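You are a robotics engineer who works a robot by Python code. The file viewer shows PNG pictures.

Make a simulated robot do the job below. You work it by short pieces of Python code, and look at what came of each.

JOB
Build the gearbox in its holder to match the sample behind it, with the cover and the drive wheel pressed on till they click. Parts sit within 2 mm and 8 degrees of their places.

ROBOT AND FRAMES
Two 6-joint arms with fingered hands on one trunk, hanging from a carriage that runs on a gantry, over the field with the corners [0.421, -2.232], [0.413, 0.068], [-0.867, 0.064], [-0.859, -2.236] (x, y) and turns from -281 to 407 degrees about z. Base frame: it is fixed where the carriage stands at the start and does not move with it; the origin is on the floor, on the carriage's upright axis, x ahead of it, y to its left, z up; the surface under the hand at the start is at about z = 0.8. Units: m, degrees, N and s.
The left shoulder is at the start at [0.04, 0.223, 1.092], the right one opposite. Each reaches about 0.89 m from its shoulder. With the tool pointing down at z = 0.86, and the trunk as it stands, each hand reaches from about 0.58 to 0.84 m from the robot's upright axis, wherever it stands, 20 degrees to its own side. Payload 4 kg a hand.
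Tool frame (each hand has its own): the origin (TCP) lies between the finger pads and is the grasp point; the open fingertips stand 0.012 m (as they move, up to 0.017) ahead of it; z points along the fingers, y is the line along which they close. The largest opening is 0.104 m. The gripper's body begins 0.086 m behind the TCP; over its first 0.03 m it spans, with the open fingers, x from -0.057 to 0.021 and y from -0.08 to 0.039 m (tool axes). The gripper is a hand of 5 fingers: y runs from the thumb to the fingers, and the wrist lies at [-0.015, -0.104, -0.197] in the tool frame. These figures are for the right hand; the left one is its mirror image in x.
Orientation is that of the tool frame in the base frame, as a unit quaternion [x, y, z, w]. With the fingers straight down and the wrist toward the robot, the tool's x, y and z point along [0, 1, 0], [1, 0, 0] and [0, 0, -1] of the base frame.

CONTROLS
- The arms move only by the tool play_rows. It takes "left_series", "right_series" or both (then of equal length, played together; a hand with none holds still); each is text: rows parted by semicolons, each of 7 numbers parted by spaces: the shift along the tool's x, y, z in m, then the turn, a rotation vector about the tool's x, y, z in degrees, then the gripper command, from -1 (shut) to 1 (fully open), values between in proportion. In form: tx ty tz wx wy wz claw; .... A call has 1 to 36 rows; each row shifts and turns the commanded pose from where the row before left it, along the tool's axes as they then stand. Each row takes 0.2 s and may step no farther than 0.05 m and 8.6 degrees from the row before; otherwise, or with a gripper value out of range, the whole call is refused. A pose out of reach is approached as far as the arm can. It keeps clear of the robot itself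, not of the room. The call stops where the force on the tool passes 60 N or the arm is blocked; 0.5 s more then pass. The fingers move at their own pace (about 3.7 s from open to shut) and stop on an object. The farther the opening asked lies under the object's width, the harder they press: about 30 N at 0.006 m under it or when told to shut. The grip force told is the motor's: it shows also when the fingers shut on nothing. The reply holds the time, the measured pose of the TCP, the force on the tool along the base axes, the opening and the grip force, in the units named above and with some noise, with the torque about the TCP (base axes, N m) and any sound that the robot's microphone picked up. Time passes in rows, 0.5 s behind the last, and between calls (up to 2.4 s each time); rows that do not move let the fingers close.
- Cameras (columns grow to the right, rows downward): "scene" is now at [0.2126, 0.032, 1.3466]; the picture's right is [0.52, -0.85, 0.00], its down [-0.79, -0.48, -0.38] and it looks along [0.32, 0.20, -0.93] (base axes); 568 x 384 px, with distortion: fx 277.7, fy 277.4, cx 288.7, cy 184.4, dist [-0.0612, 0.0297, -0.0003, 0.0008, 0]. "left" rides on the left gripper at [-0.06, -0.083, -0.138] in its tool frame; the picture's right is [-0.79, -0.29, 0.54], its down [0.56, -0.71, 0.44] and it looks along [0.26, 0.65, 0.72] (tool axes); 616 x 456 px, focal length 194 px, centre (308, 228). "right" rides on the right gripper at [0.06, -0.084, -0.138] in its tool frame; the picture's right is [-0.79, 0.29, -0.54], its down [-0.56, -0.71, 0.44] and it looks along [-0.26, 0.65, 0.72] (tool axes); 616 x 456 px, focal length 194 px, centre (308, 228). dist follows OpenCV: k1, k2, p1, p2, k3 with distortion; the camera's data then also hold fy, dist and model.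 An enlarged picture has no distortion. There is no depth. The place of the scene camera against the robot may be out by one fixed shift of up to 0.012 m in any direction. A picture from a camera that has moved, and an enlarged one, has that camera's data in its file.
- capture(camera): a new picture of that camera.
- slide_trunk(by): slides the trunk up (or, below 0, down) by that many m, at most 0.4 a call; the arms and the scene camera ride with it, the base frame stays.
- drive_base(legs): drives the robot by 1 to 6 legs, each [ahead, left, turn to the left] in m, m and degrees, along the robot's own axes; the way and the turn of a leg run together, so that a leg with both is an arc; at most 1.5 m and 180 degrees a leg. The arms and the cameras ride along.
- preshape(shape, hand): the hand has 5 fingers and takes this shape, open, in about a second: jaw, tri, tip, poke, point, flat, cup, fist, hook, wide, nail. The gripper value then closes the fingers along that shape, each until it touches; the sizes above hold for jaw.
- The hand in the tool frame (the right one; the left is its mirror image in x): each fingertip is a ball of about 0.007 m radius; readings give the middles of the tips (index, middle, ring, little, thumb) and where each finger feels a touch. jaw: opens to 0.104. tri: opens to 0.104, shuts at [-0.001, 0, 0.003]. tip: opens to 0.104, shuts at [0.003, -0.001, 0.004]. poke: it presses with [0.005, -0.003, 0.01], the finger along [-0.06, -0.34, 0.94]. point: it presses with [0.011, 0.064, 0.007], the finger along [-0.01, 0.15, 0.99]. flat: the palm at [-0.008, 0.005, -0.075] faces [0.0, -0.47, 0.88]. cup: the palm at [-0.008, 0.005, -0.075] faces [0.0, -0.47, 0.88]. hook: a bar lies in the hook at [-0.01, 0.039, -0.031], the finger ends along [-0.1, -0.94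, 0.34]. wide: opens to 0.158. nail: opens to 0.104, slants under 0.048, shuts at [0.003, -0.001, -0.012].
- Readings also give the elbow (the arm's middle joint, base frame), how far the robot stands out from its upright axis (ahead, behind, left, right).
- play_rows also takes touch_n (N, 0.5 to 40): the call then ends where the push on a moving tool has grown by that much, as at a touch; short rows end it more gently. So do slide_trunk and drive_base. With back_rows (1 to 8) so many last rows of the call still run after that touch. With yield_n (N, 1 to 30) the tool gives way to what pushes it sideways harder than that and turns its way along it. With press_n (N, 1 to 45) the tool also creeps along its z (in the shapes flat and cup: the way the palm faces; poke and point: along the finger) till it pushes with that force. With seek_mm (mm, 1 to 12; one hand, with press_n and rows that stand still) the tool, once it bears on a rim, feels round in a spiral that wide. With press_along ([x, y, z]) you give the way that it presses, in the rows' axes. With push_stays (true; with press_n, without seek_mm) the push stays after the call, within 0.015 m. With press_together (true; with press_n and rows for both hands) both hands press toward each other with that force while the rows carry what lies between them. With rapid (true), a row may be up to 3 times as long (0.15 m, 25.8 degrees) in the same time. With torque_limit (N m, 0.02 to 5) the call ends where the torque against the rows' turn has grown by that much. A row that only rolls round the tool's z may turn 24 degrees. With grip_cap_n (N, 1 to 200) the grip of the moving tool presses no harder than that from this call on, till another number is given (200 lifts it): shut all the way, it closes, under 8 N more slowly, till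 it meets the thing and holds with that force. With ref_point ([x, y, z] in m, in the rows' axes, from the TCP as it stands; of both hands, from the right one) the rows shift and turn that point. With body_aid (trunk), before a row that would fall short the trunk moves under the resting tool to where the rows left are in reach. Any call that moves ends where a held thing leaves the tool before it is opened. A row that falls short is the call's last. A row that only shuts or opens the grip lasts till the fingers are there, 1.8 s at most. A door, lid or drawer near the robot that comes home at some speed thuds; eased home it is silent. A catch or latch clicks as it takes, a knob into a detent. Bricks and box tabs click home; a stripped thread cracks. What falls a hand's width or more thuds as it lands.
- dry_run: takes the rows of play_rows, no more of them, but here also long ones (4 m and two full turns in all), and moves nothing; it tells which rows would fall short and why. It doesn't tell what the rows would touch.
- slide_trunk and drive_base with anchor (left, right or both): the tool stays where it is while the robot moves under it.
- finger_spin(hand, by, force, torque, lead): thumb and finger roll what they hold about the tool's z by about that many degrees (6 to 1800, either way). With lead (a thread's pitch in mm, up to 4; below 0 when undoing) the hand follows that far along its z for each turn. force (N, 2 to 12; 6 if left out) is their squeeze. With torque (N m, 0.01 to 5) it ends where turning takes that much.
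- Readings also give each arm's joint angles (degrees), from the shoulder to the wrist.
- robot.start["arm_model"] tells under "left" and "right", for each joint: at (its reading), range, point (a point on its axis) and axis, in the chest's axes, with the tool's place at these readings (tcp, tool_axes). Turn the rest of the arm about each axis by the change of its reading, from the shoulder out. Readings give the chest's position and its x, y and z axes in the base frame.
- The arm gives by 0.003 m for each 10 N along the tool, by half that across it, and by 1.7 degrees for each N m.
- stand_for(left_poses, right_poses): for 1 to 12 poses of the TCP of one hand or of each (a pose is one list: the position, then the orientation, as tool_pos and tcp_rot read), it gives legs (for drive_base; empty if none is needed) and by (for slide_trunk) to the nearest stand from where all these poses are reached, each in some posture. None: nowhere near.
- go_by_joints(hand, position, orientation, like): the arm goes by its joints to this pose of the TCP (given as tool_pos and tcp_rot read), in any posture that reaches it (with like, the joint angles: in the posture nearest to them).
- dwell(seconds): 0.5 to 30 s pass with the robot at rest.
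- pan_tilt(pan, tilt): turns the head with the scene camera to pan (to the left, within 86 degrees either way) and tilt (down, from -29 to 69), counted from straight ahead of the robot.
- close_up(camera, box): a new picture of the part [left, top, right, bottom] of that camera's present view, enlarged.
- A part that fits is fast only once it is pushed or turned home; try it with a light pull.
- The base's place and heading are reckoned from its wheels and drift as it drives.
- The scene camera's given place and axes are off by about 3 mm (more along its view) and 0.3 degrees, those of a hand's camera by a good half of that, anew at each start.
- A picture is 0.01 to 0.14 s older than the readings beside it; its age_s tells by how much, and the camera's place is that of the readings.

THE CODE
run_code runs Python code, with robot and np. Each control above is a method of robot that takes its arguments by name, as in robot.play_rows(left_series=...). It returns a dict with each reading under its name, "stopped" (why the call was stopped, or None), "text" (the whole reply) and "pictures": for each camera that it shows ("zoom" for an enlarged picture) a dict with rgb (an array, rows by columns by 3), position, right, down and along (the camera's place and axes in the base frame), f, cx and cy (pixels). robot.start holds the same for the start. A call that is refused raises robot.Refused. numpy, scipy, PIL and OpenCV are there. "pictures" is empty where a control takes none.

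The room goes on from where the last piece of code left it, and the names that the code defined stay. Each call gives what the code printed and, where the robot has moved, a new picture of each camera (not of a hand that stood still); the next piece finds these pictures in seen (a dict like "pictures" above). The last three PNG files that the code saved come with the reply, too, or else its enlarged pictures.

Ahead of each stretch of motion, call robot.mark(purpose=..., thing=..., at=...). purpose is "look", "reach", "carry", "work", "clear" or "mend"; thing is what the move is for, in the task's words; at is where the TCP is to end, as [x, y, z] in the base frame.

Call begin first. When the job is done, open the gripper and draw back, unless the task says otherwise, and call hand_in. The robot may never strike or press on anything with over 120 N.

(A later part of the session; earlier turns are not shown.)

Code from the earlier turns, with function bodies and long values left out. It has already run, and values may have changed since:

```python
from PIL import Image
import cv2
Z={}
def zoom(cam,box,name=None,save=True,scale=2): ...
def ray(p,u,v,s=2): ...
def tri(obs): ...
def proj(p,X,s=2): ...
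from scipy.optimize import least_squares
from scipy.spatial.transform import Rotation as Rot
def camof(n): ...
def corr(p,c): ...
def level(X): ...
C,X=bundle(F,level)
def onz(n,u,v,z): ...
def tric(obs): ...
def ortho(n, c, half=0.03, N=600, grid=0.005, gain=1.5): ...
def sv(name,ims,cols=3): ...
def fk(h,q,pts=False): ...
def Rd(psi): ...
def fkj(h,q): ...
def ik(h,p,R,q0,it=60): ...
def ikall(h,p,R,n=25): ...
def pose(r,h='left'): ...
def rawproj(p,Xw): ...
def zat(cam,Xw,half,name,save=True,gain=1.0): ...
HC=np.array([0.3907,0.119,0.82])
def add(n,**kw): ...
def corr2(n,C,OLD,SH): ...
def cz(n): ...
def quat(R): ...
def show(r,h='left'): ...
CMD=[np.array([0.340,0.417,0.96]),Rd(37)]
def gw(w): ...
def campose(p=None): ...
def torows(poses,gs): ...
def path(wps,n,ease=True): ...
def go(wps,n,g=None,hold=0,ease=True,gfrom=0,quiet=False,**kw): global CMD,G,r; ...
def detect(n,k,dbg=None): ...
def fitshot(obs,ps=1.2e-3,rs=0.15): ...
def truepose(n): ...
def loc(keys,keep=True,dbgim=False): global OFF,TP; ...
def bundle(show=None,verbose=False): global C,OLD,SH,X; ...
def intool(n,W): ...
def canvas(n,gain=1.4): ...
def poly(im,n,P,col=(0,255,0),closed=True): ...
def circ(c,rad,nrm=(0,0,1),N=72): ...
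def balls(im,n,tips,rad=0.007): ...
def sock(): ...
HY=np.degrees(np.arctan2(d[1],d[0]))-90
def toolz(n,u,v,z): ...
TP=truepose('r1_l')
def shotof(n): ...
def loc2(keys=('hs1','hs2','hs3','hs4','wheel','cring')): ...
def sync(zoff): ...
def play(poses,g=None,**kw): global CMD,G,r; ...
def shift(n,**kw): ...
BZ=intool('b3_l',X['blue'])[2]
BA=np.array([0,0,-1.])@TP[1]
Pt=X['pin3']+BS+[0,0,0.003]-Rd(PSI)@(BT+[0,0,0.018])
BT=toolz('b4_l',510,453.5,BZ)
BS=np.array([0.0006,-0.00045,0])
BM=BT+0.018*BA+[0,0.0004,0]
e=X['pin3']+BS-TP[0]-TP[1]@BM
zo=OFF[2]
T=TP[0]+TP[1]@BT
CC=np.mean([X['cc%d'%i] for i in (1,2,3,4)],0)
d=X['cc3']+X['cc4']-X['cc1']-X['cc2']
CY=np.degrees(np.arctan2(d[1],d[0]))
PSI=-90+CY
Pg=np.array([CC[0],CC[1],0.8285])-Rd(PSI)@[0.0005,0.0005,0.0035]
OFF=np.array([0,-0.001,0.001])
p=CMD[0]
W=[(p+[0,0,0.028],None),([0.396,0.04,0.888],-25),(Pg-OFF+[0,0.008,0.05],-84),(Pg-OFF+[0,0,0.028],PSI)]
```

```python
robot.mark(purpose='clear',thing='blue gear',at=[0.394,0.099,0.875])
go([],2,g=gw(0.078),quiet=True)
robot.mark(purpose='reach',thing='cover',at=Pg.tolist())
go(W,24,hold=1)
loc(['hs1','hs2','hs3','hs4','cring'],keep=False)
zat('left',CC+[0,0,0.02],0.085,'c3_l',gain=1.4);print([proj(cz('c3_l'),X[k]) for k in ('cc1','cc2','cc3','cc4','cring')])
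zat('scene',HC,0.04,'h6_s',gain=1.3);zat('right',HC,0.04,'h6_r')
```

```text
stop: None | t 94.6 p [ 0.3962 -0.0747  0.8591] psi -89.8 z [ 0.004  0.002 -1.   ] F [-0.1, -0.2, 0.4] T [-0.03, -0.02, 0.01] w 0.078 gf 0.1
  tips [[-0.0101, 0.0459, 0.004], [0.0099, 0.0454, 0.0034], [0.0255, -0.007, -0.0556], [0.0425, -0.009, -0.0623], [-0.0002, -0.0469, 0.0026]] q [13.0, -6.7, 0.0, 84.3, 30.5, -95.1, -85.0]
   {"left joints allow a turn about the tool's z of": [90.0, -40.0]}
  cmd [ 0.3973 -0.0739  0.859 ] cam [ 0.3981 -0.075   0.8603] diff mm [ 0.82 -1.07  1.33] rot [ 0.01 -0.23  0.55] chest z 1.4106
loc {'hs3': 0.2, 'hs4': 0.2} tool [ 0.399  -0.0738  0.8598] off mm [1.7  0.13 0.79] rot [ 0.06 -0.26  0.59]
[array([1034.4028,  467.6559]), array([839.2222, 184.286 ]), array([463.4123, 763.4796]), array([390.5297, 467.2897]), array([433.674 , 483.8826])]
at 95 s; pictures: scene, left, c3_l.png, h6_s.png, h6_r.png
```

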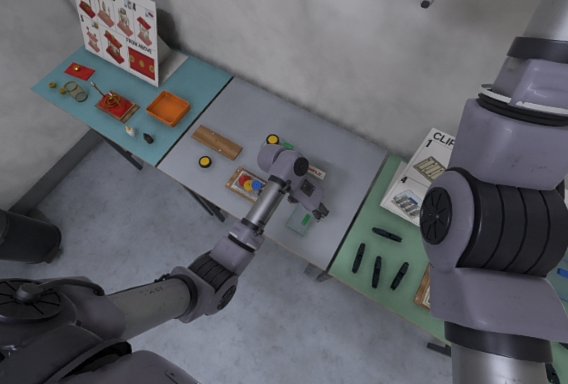

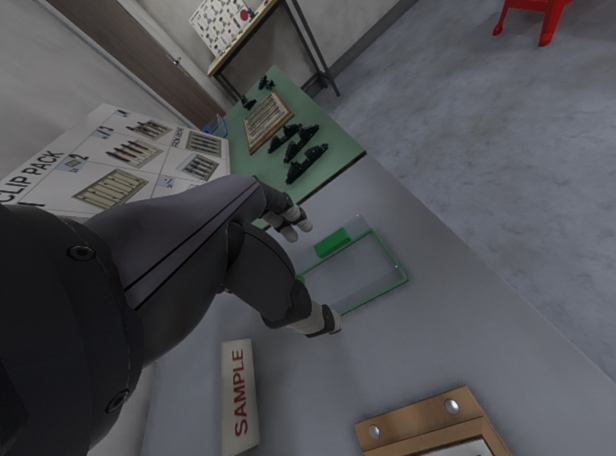

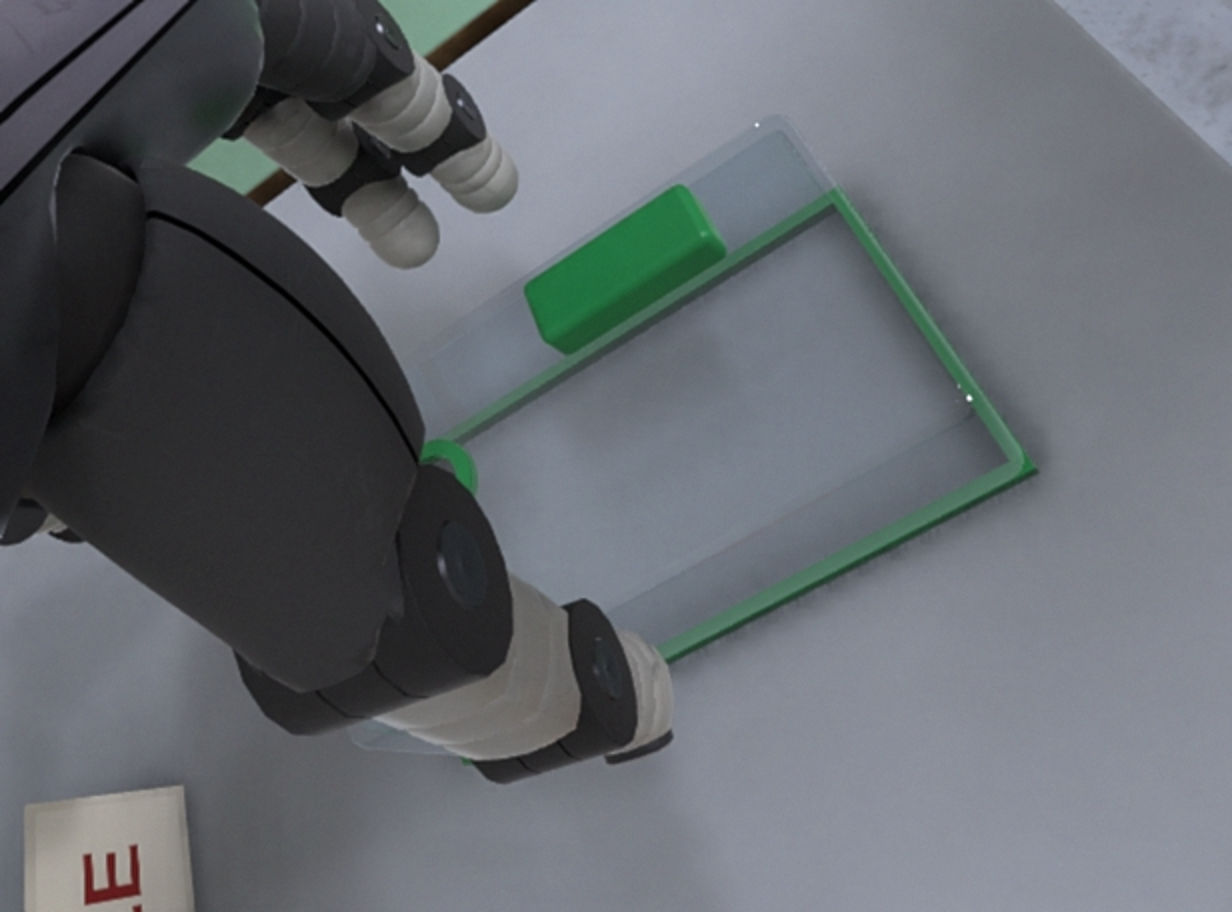

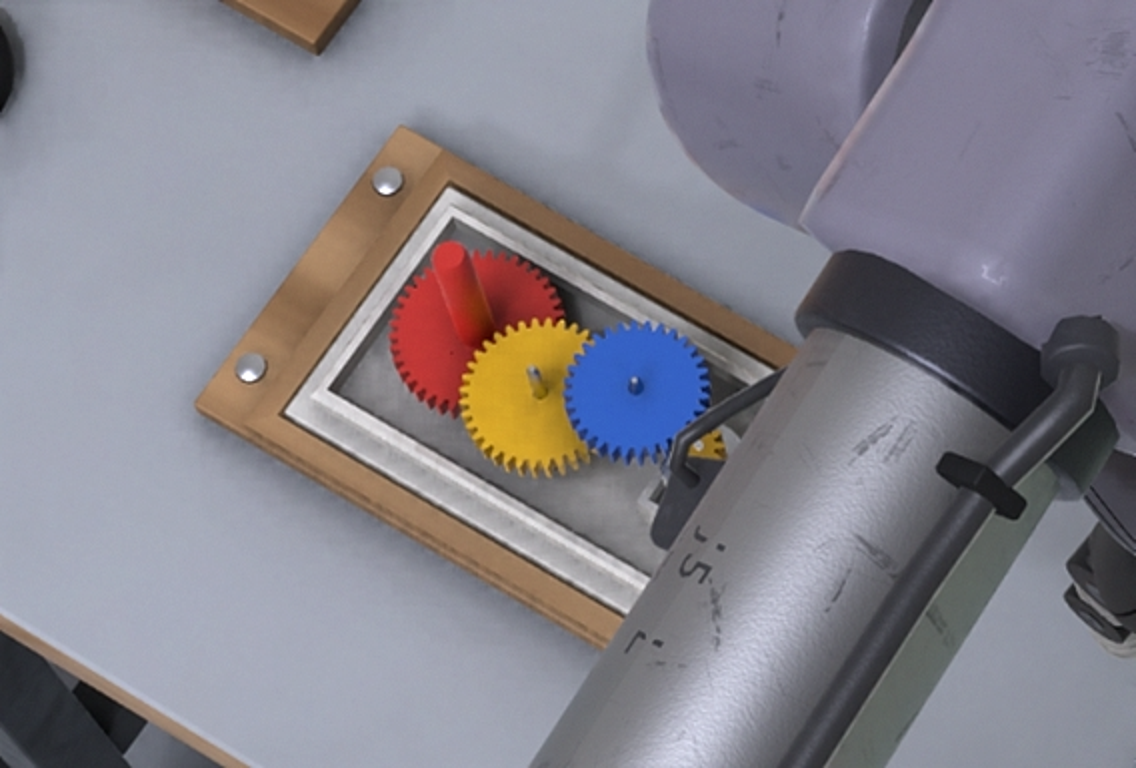

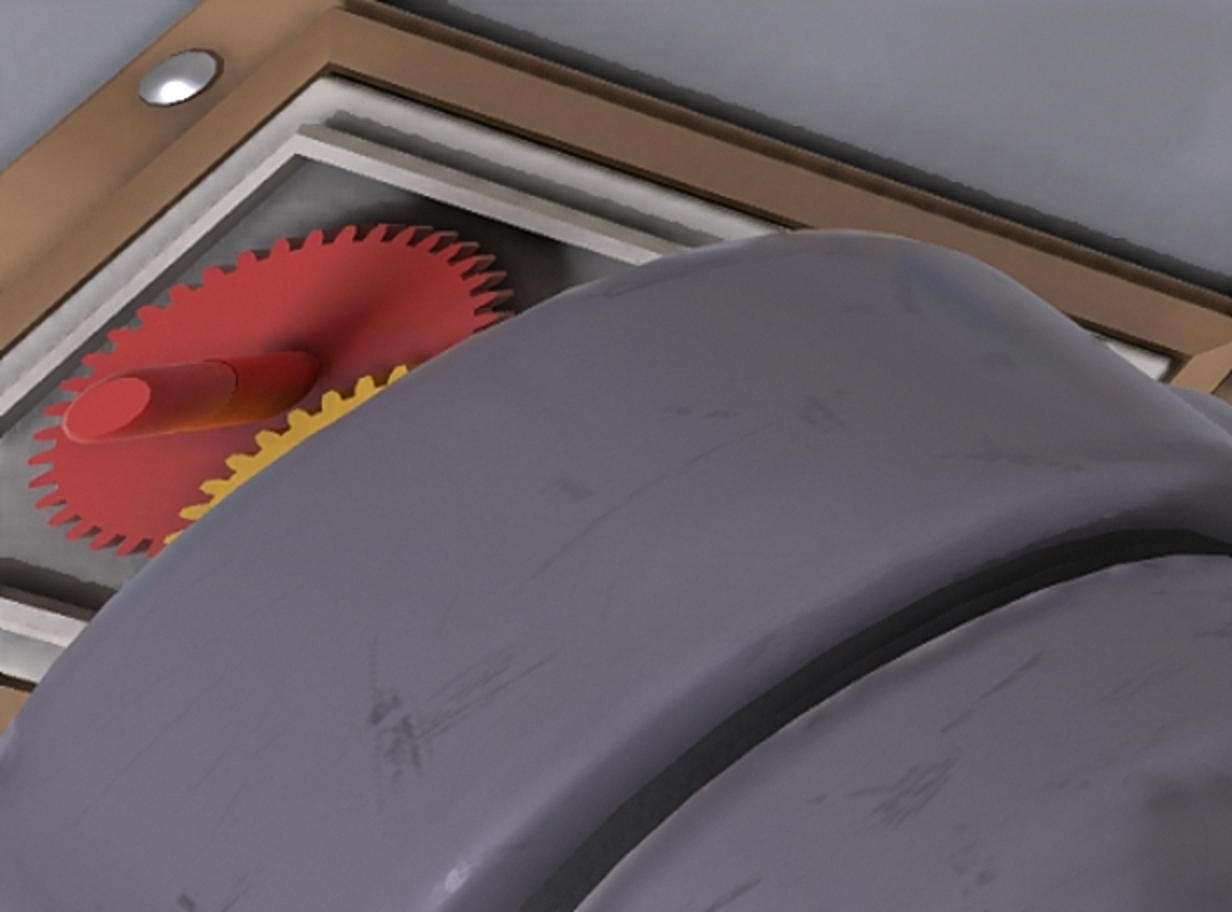

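```python
Rg=Rot.from_rotvec(np.radians([0,0,-0.55])).as_matrix()@CMD[1]
go([(Pg-[0.0015,-0.0003,0.0012],Rg)],5,quiet=True)
go([],5,g=-1,grip_cap_n=20)
loc(['hs1','hs2','hs3','hs4'],keep=False)
zat('left',CC+[-0.025,0,0.005],0.06,'c4_l',gain=1.4);print([proj(cz('c4_l'),X[k]) for k in ('cc1','cc2','cc3','cc4','cring')])
zat('scene',CC+[0,0,0.02],0.07,'c4_s',gain=1.3);print([proj(cz('c4_s'),X[k]) for k in ('cc1','cc2','cc3','cc4','cring','hs4')])
```

```text
stop: None | t 98.1 p [ 0.3964 -0.0764  0.8315] psi -90.8 z [ 0.002  0.002 -1.   ] F [-0.2, -0.5, -0.2] T [0.0, -0.01, 0.01] w 0.0576 gf 19.7
  tips [[-0.0092, 0.0363, 0.0034], [0.0099, 0.0365, 0.0042], [0.0263, -0.0061, -0.0653], [0.0419, -0.0073, -0.0686], [0.0011, -0.0389, 0.0031]] q [13.7, -6.4, 0.0, 78.1, 30.7, -91.0, -88.4]
   {'left_mean force': [-0.03, -0.03, -0.12], 'left_touch': [[-0.0091, 0.0323, 0.0037], [0.01, 0.0323, 0.0046], None, None, [0.0018, -0.0335, 0.0026]], 'right_mean force': [-0.05, 0.01, 0.32], "left joints allow a turn about the tool's z of": [90.0, -40.0]}
  cmd [ 0.3958 -0.0746  0.8308] cam [ 0.396  -0.0767  0.8319] diff mm [ 0.25 -2.08  1.1 ] rot [ 0.04 -0.14  0.17] chest z 1.4106
loc {'hs4': 0.1} tool [ 0.3974 -0.0752  0.8322] off mm [ 1.6  -0.58  1.38] rot [ 0.09 -0.2   0.17]
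[array([1007.061 ,  519.2428]), array([733.7174, 132.0031]), array([204.0169, 965.3526]), array([117.4644, 548.3123]), array([149.6694, 560.8258])]
[array([314.8198, 559.9767]), array([564.607 , 712.2387]), array([583.6687, 132.7751]), array([826.3821, 271.9388]), array([661.3484, 267.3016]), array([ 69.6826, 294.1778])]
at 98 s; pictures: scene, left, c4_l.png, c4_s.png
```

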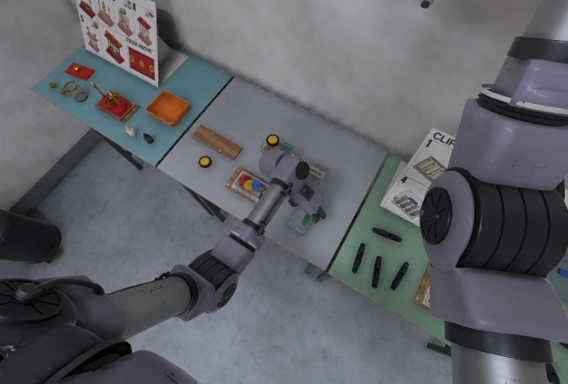

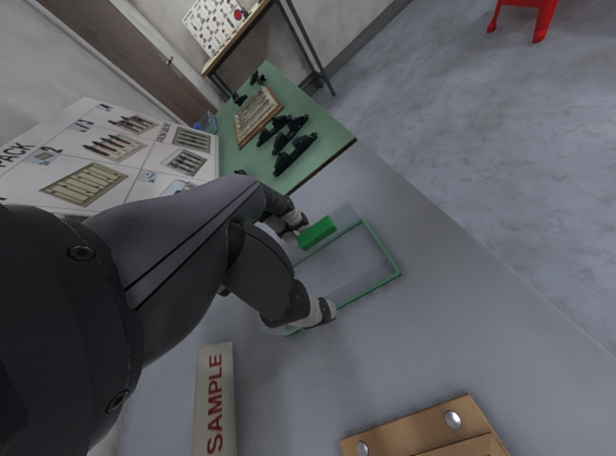

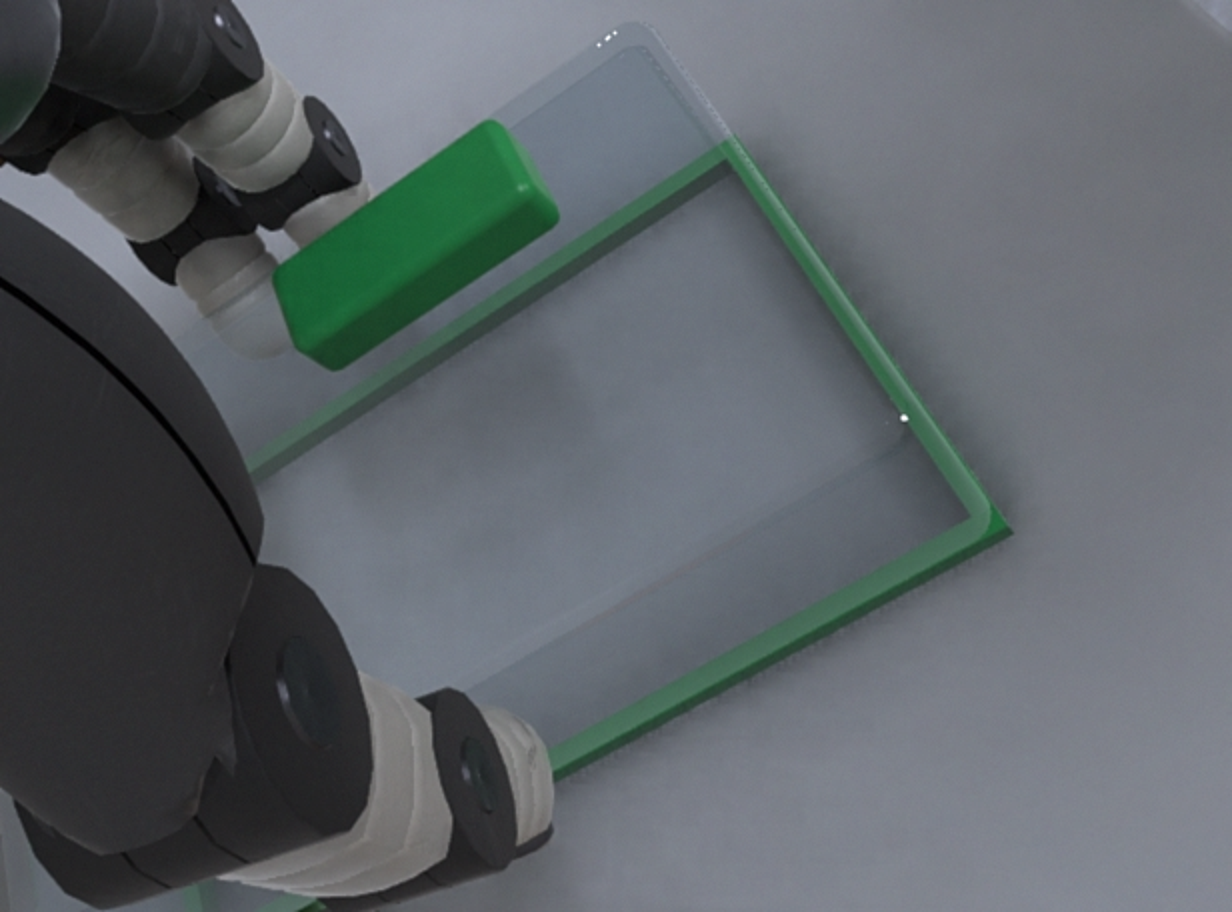

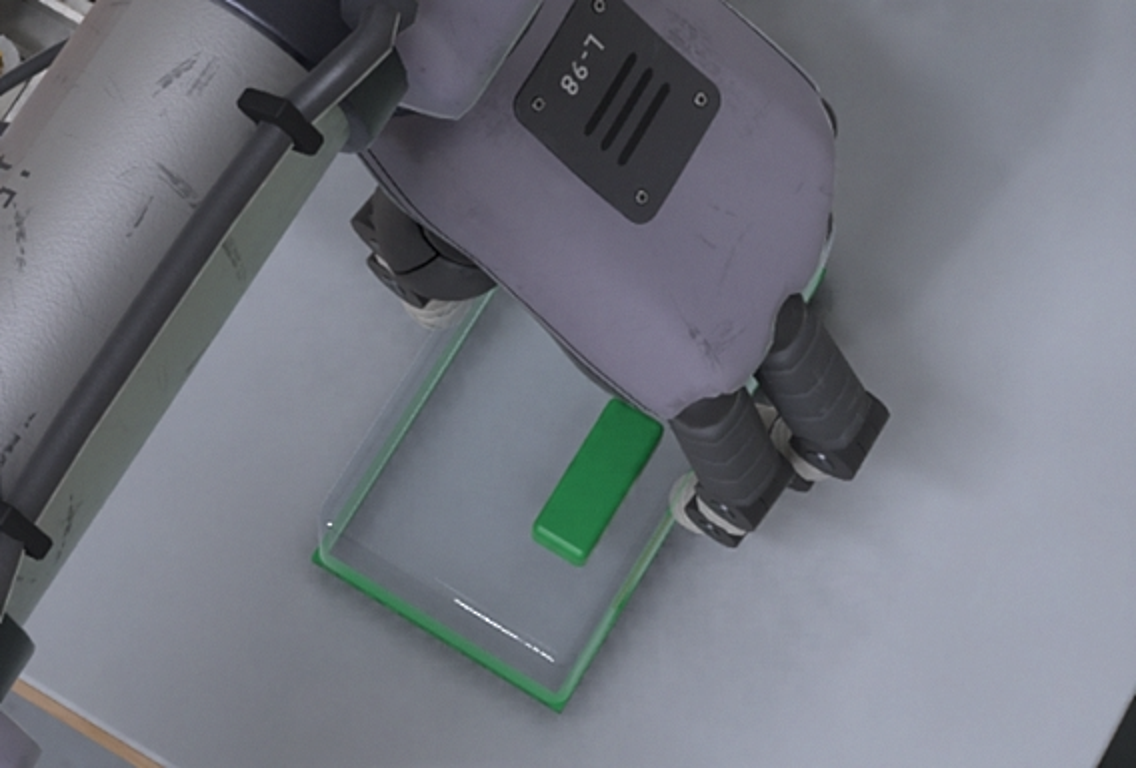

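```python
CB=[236,196,424,342]
zoom('left',CB,'c4w_l',False);Z['c4w_l']['cam']='left';Image.fromarray(canvas('c4w_l',1.4)).save('c4w_l.png')
BC=np.mean([X['wi%d'%i] for i in (1,2,3,4)],0);print(BC)
CT=(CC+[0,0.0003,0]-TP[0])@TP[1];print(CT)
OFF=np.array([0.0,-0.0008,0.0007])
Pt=np.array([BC[0],BC[1],0.0])-Rd(0)@[CT[0],CT[1],0]
robot.mark(purpose='carry',thing='cover',at=[Pt[0],Pt[1],0.8415])
p=CMD[0]
W=[(p+[0,0,0.02],None),([0.395,-0.045,0.892],-72),([0.391,0.04,0.913],-28),(Pt-OFF+[0,-0.004,0.912],0),(Pt-OFF+[0,0,0.895],0),(Pt-OFF+[0,0,0.867],0)]
print(robot.dry_run(left_series=torows(path(W,28),[-1]*28))['text'][:100])
go(W,28,hold=2)
loc(['hs1','hs2','hs3','hs4','wheel'],keep=False)
zoom('left',CB,'c5w_l',False);Z['c5w_l']['cam']='left';Image.fromarray(canvas('c5w_l',1.4)).save('c5w_l.png')
zat('right',HC+[0,0,0.01],0.07,'c5_r',gain=1.2)
```

```text
[0.3891 0.1179 0.8175]
[ 0.0003 -0.      0.0281]
every row is in reach
left fingertips at the last pose, as now bent (base frame): [[0.424, 0.108, 0.
stop: None | t 104.2 p [0.388  0.1176 0.8662] psi 0.2 z [ 0.0042 -0.0014 -1.    ] F [0.0, 0.3, -0.1] T [0.0, 0.0, 0.03] w 0.0575 gf 19.9
  tips [[-0.0092, 0.0363, 0.0034], [0.0093, 0.0362, 0.0042], [0.0275, -0.0035, -0.0661], [0.0431, -0.0067, -0.0708], [0.0001, -0.0388, 0.0034]] q [-8.1, 8.1, 0.0, 102.3, 6.8, -56.8, 2.2]
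   {'left_mean force': [0.44, 0.0, -0.29], 'left_touch': [[-0.0086, 0.0323, 0.0037], [0.009, 0.0321, 0.0037], None, None, [-0.0005, -0.0342, 0.0029]], 'right_mean force': [0.05, 0.25, -0.12], "left joints allow a turn about the tool's z of": [130.0, -150.0]}
  cmd [0.3892 0.1184 0.8663] cam [0.3894 0.1168 0.8675] diff mm [ 0.22 -1.59  1.21] rot [-0.11 -0.36  0.28] chest z 1.4106
loc {'hs2': 0.2, 'hs3': 0.1, 'hs4': 0.1, 'wheel': 0.3} tool [0.3895 0.1171 0.8668] off mm [ 0.31 -1.37  0.46] rot [-0.06 -0.34  0.15]
at 104 s; pictures: scene, left, c4w_l.png, c5w_l.png, c5_r.png
```

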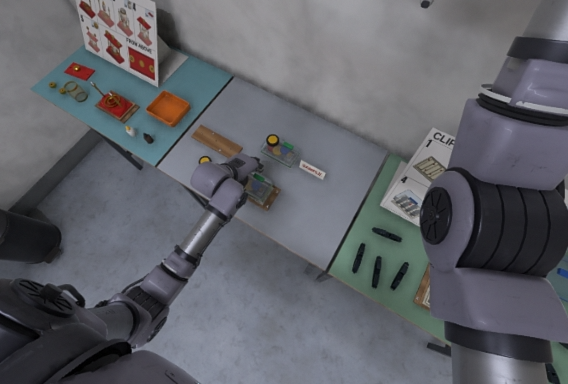

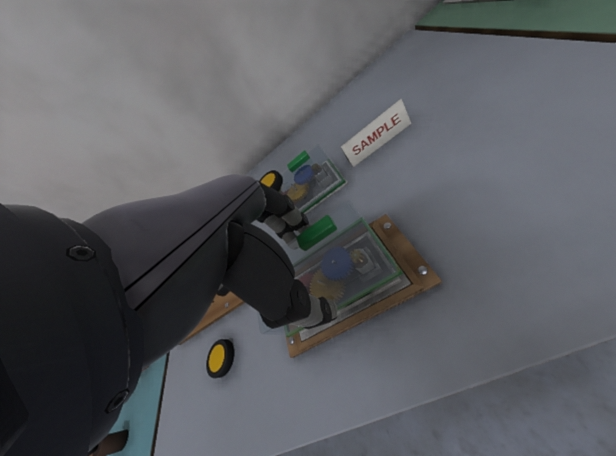

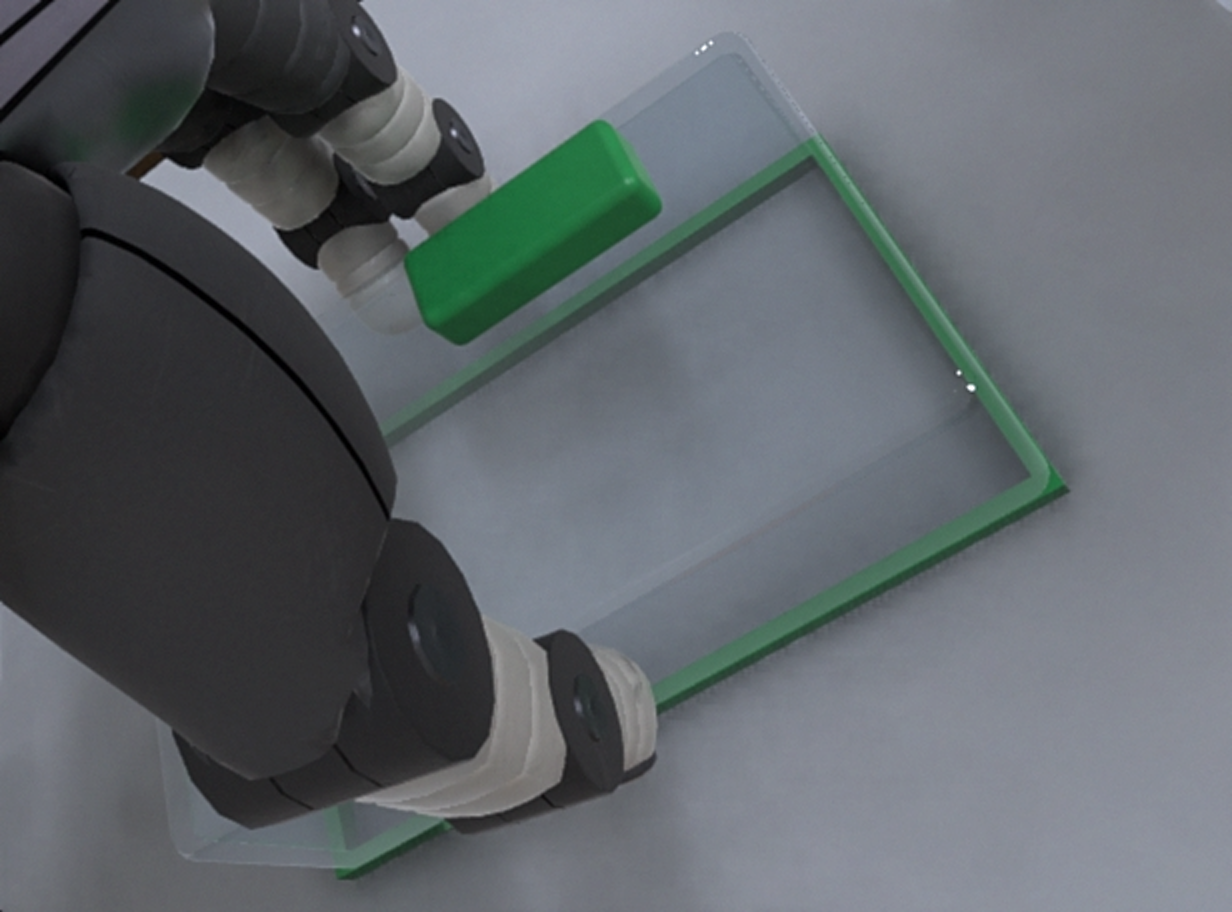

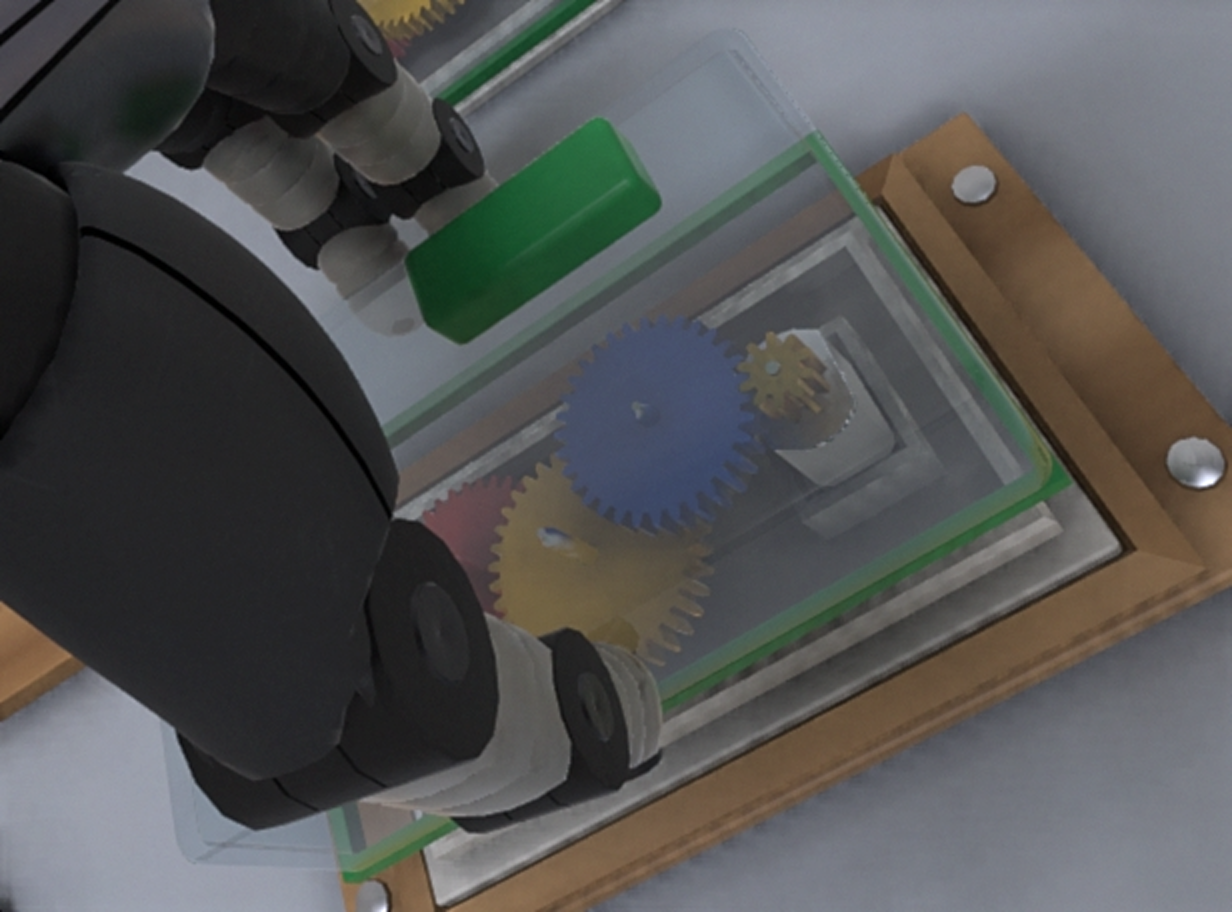

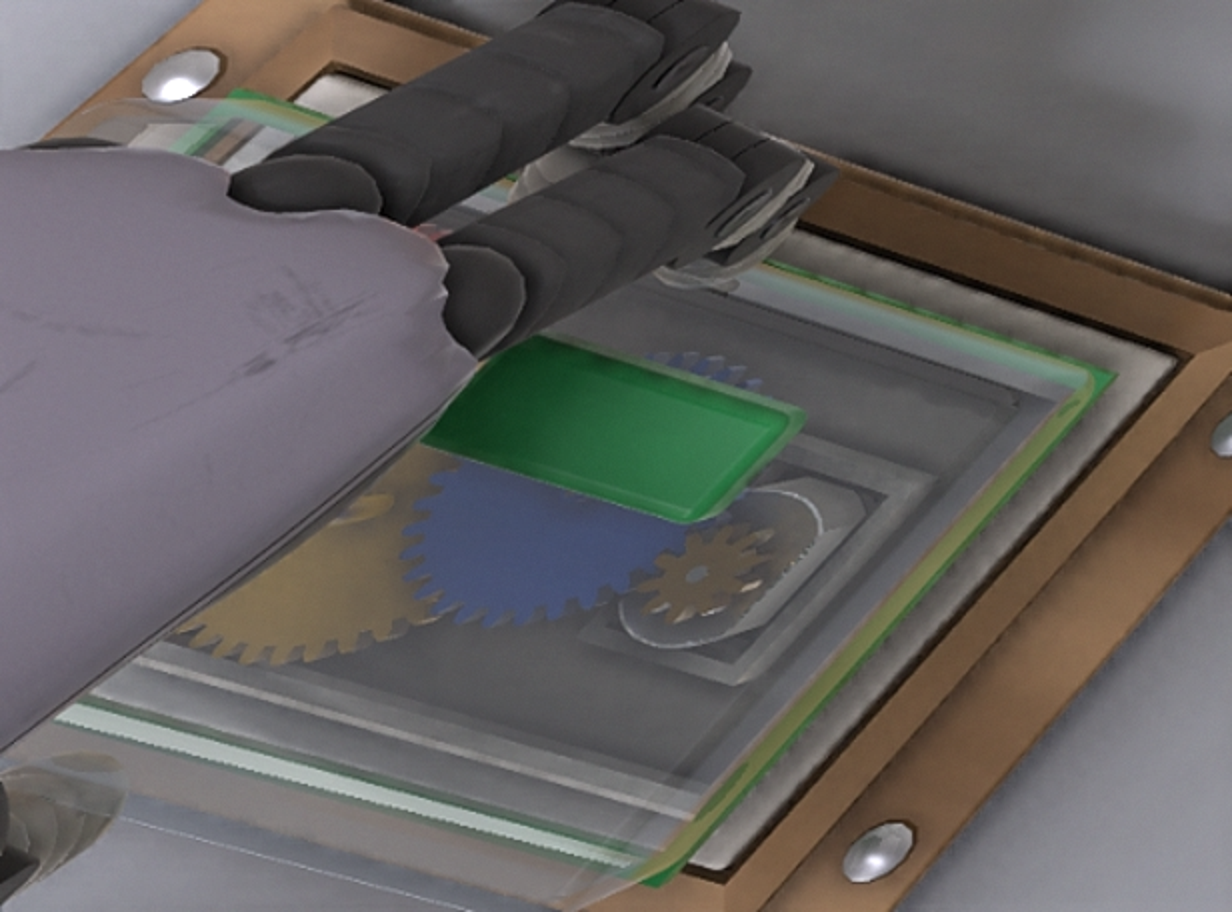

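```python
print(fitshot([('c5_r',X['hs1'],np.array(detect('c5_r','hs1') or (184,74))),('c5_r',X['hs4'],np.array(detect('c5_r','hs4') or (879,851)))],0.0005,0.08))
shift('c5_r',motin=(696,573),wi4=(1057,401));shift('c5w_l',pin3=(637,406),motin=(772,368),wi4=(846,246))
# cover frame: x across (base x at its place), y along, origin at the middle of the rim's underside
hx,hy=0.0332,0.0611
Rcw=Rot.from_euler('z',CY-90,degrees=True).as_matrix();Ocw=CC-[0,0,0.003]
def cfit(obs,R0,O0,pr=(0.002,1.0),prz=None):
    def un(x): return Rot.from_rotvec(x[3:]).as_matrix()@R0,O0+x[:3]
    def res(x):
        R,O=un(x);sg=np.array([pr[0]]*3+[np.radians(pr[1])]*3)
        if prz: sg[2]=prz[0];sg[3:5]=np.radians(prz[1])
        return np.concatenate([x/sg]+[(proj(cz(n),O+R@np.array(P))-uv)/1.2 for n,P,uv in obs])
    s=least_squares(res,np.zeros(6),x_scale=1e-3);print(np.round(s.fun[6:],1));return un(s.x)
R4,O4=cfit([('c4w_l',(-hx,-hy,0),(1071,491)),('c4w_l',(-hx,hy,0),(349,879.5)),('c4w_l',(-hx,hy,0.003),(336,878)),('c4w_l',(hx,-hy,0.003),(816,134))],Rcw,Ocw,prz=(0.0002,0.1))
p4,Rt4=truepose('c4w_l');p5,Rt5=truepose('c5w_l');print(O4-Ocw,Rot.from_matrix(R4).as_euler('xyz',degrees=True))
R5=Rt5@Rt4.T@R4;O5=p5+Rt5@Rt4.T@(O4-p4);print(O5,Rot.from_matrix(R5).as_euler('xyz',degrees=True))
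ims=[];CN=[]
for cam,P in (('left',(-hx,-hy)),('left',(-hx,hy)),('left',(hx,-hy)),('right',(-hx,-hy)),('right',(hx,hy)),('right',(hx,-hy))):
    n='k%d_%s'%(len(ims),cam[0]);Wp=O5+R5@[*P,0.0015];zat(cam,Wp,0.005,n,False);im=canvas(n,1.5)
    u,v=np.round(proj(cz(n),Wp)).astype(int);u0=int(np.clip(u-100,0,1032));v0=int(np.clip(v-100,0,712))
    crop=cv2.resize(im[v0:v0+200,u0:u0+200],None,fx=2,fy=2,interpolation=cv2.INTER_CUBIC)
    for z,col in ((0,(255,0,0)),(0.003,(255,255,0))):
        a=(proj(cz(n),O5+R5@[*P,z])-[u0,v0])*2;cv2.circle(crop,(int(a[0]),int(a[1])),2,col,-1);print(n,z,a+[400*(len(ims)%3),400*(len(ims)//3)])
    ims.append(crop);CN.append((n,P,u0,v0))
sv('o1',ims)
```

```text
[0.4 0.5]
c5_r {'motin': [0.22, 0.49], 'wi4': [0.2, 0.54]}
c5w_l {'pin3': [-0.24, 0.09], 'motin': [0.37, 0.21], 'wi4': [-0.11, 0.13]}
[-2.9  0.1  0.8 -0.2  1.5  0.6  2.1  0.1]
[0.0005 0.0003 0.0003] [  0.071    0.0084 -90.7318]
[0.3897 0.1178 0.836 ] [-0.1802 -0.4272  0.0559]
k0_l 0 [209.5722 214.1233]
k0_l 0.003 [189.2541 187.0522]
k1_l 0 [627.2161 201.7755]
k1_l 0.003 [573.0819 199.5063]
k2_l 0 [1014.3819  218.2622]
k2_l 0.003 [986.893  180.4191]
k3_r 0 [209.0816 596.6722]
k3_r 0.003 [191.8242 604.8348]
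k4_r 0 [610.4855 599.6887]
k4_r 0.003 [589.5405 599.3217]
k5_r 0 [1006.5619  598.4902]
k5_r 0.003 [995.3563 600.9973]
at 104 s; pictures: o1.png
```

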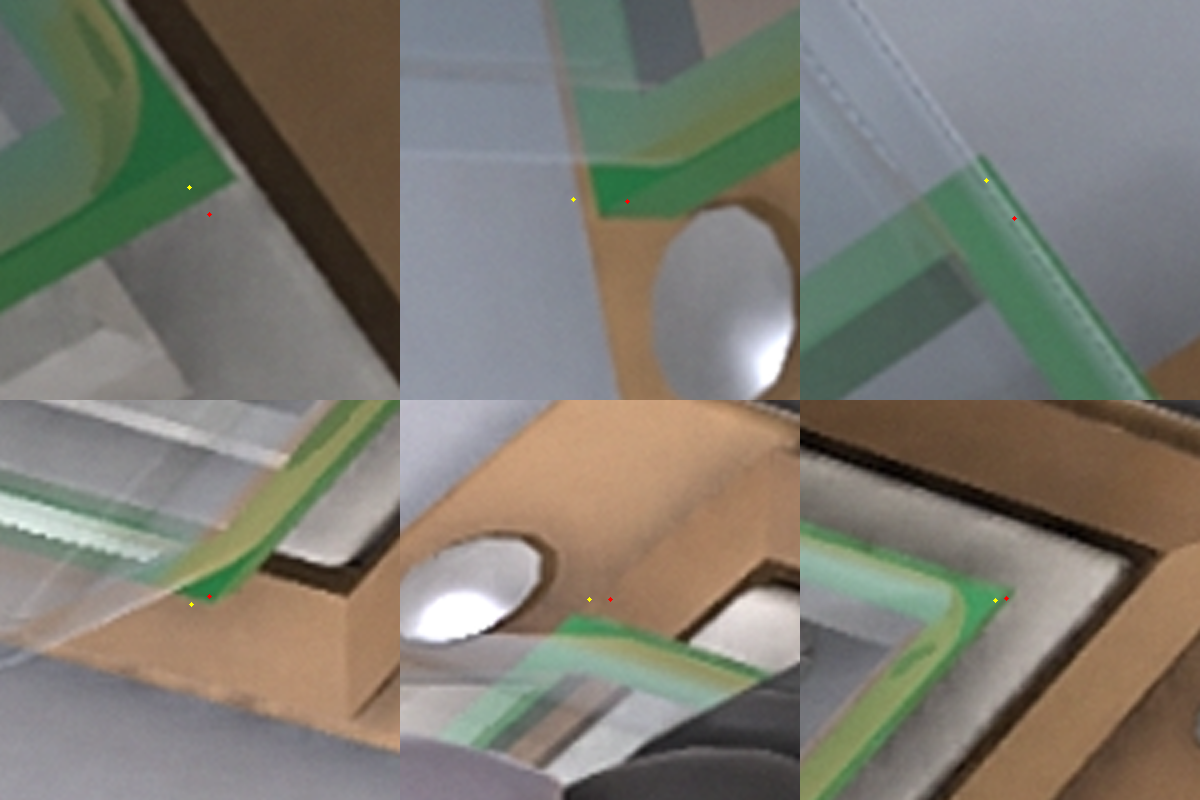

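```python
def cuv(i,u,v): n,P,u0,v0=CN[i];return n,np.sign(P),np.array([u0+(u-400*(i%3))/2,v0+(v-400*(i//3))/2])
OB=[(*cuv(0,235,180),0),(*cuv(1,599,217),1),(*cuv(1,668,218),0),(*cuv(2,983,154),1),(*cuv(3,209,604),1),(*cuv(4,569,618),1),(*cuv(4,592,617),0),(*cuv(5,1018,588),0)]
def cfit2(OB,R0,O0,dims,ds=0.0002):
    def un(x): return Rot.from_rotvec(x[3:6]).as_matrix()@R0,O0+x[:3],dims+x[6:]
    def res(x):
        R,O,d=un(x)
        return np.concatenate([x/np.array([0.001]*3+[np.radians(1.5)]*3+[ds,ds,ds*2])]+[(proj(cz(n),O+R@(d*[s[0],s[1],t]))-uv)/1.2 for n,s,uv,t in OB])
    s=least_squares(res,np.zeros(9),x_scale=1e-3);print(np.round(s.fun,1));return un(s.x)
R5,O5,DIM=cfit2(OB,R5,O5,np.array([hx,hy,0.0038]))
print(O5,Rot.from_matrix(R5).as_euler('xyz',degrees=True),DIM)
d=(X['wi1']+X['wi2']-X['wi3']-X['wi4']);BY=np.degrees(np.arctan2(d[1],d[0]))-90;print(BY,HY)
COT=(O5-p5)@Rt5;CRT=Rt5.T@R5;print(COT)
```

```text
[-0.3 -0.8 -0.  -0.  -0.3  0.5 -0.2 -0.1 -0.   0.6  0.1 -0.3  0.4 -0.7  0.7 -1.6  0.3  2.1 -0.6  0.2 -0.3  1.9  0.1 -1.2  2.5]
[0.3894 0.117  0.836 ] [-0.2458 -0.8457  0.7935] [0.0332 0.0611 0.0038]
0.17518365886765253 0.2789950060411712
[ 0.     -0.0003  0.0308]
at 104 s; pictures: none, as the robot has not moved
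```

```python
def movepart(O,R,O2,R2,n,bias=(0,0,0),**kw):
    dR=R2@R.T;pt=TP[0];p2=O2+dR@(pt-O)
    return (CMD[0]+(p2-pt)+bias,dR@CMD[1])
BCc=np.array([0.3892,0.1182,0.8195]);RB=Rot.from_euler('z',0.2,degrees=True).as_matrix()
p2,R2=movepart(O5,R5,BCc,RB,0,bias=(-0.0003,-0.0004,-0.0003))
go([(p2+[0,0,0.0135],R2),(p2,R2)],8,hold=1,touch_n=4)
loc(['hs1','hs2','hs3','hs4','wheel'],keep=False)
def corners(tag):
    global CN,R5,O5
    R5=TP[1]@CRT;O5=TP[0]+TP[1]@COT;print(O5,Rot.from_matrix(R5).as_euler('xyz',degrees=True))
    n=tag+'_r';zat('right',HC+[0,0,0.01],0.07,n,False)
    print(fitshot([(n,X[k],np.array(detect(n,k))) for k in ('hs1','hs4') if detect(n,k)],0.0005,0.08))
    ims=[];CN=[]
    for cam,P in (('left',(-hx,-hy)),('left',(-hx,hy)),('left',(hx,-hy)),('right',(-hx,-hy)),('right',(hx,hy)),('right',(hx,-hy))):
        n='%sk%d_%s'%(tag,len(ims),cam[0]);Wp=O5+R5@[*P,0.0015];zat(cam,Wp,0.005,n,False);im=canvas(n,1.5)
        u,v=np.round(proj(cz(n),Wp)).astype(int);u0=int(np.clip(u-100,0,1032));v0=int(np.clip(v-100,0,712))
        crop=cv2.resize(im[v0:v0+200,u0:u0+200],None,fx=2,fy=2,interpolation=cv2.INTER_CUBIC)
        for z,col in ((0,(255,0,0)),(0.0038,(255,255,0))):
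            a=(proj(cz(n),O5+R5@[*P,z])-[u0,v0])*2;cv2.circle(crop,(int(a[0]),int(a[1])),2,col,-1)
        ims.append(crop);CN.append((n,P,u0,v0))
    sv('o1',ims)
corners('c6')
zoom('left',CB,'c6w_l',False);Z['c6w_l']['cam']='left';Image.fromarray(canvas('c6w_l',1.4)).save('c6w_l.png')
```

```text
stop: None | t 106.2 p [0.3874 0.1179 0.8499] psi -0.3 z [-0.0099  0.0043 -0.9999] F [0.9, -0.5, -0.3] T [0.0, 0.01, 0.02] w 0.0569 gf 20.4
  tips [[-0.0092, 0.0363, 0.0034], [0.0093, 0.0362, 0.0042], [0.0275, -0.0035, -0.0661], [0.0431, -0.0067, -0.0708], [0.001, -0.0383, 0.0032]] q [-7.6, 7.6, 0.0, 99.2, 6.7, -55.0, 1.0]
   {'left_touch': [[-0.0094, 0.032, 0.0041], [0.0104, 0.0322, 0.004], None, None, [0.0008, -0.0341, 0.0032]], "left joints allow a turn about the tool's z of": [140.0, -170.0]}
  cmd [0.3892 0.1191 0.8495] cam [0.388  0.1172 0.8514] diff mm [-1.14 -1.88  1.84] rot [ 0.02 -0.36  0.21] chest z 1.4106
loc {'hs2': 0.4, 'hs3': 0.1, 'hs4': 0.1, 'wheel': 0.2} tool [0.3886 0.1173 0.8502] off mm [-0.51 -1.72  0.7 ] rot [ 0.05 -0.37  0.23]
[0.3881 0.1175 0.8194] [ 0.1103 -0.0344  0.2793]
[0.1]
at 106 s; pictures: scene, left, o1.png, c6w_l.png
```

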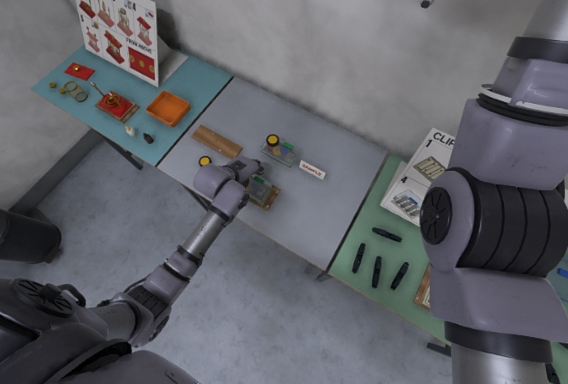

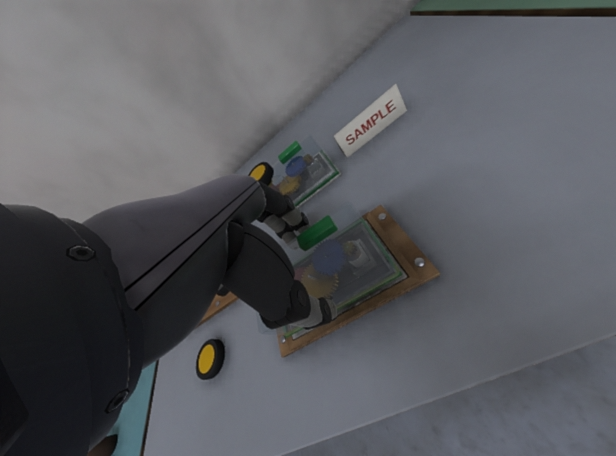

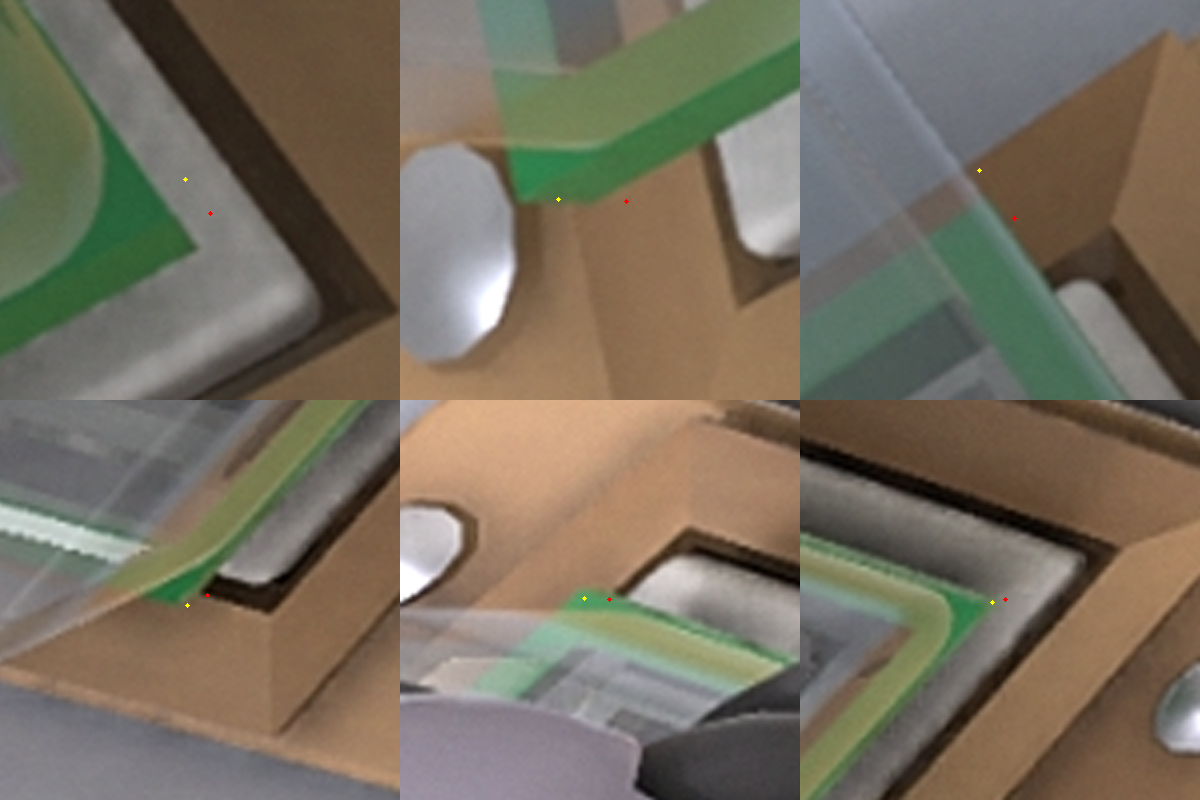

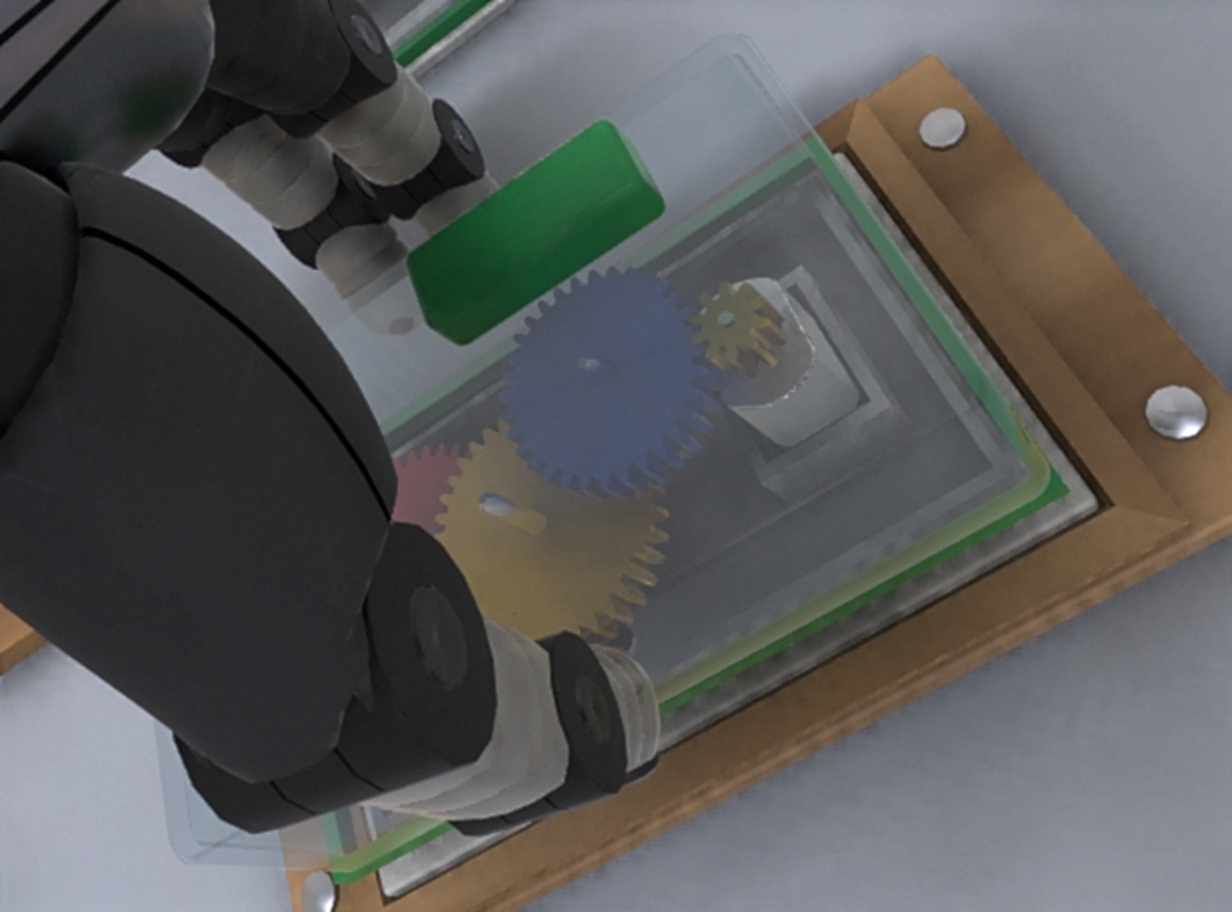

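```python
OB=[(*cuv(0,198,248),0),(*cuv(1,519,202),1),(*cuv(1,588,203),0),(*cuv(2,982,201),1),(*cuv(3,179,604),1),(*cuv(4,579,590),1),(*cuv(4,604,590),0),(*cuv(5,992,598),0)]
R5,O5,DIM=cfit2(OB,R5,O5,np.array([hx,hy,0.0038]))
print(O5,Rot.from_matrix(R5).as_euler('xyz',degrees=True),DIM)
shift('c6w_l',pin3=(585,362),motin=(726,318),wi3=(992,467),wi4=(807,194),pin2=(486,502))
im=canvas('c6_r',1.3)
for k in ('hs1','hs4'): poly(im,'c6_r',circ(X[k],0.0037))
Image.fromarray(im).save('o1.png')
zat('scene',HC+[0,0,0.02],0.04,'c6_s',gain=1.4)
```

```text
[ 0.   0.8 -0.2  0.6  0.1 -0.2  0.2  0.1 -0.  -1.1  0.3  0.6 -0.6 -0.   0.1  0.4 -0.3 -1.3  0.2 -0.4  0.3 -1.   0.5  3.2  0.6]
[0.3881 0.1183 0.8192] [ 1.0526  0.1663 -0.0097] [0.0332 0.0611 0.0038]
c6w_l {'pin3': [-0.35, -0.17], 'motin': [0.4, 0.07], 'wi3': [-0.04, 0.34], 'wi4': [0.02, 0.23], 'pin2': [-0.87, -0.07]}
at 106 s; pictures: o1.png, c6_s.png
```

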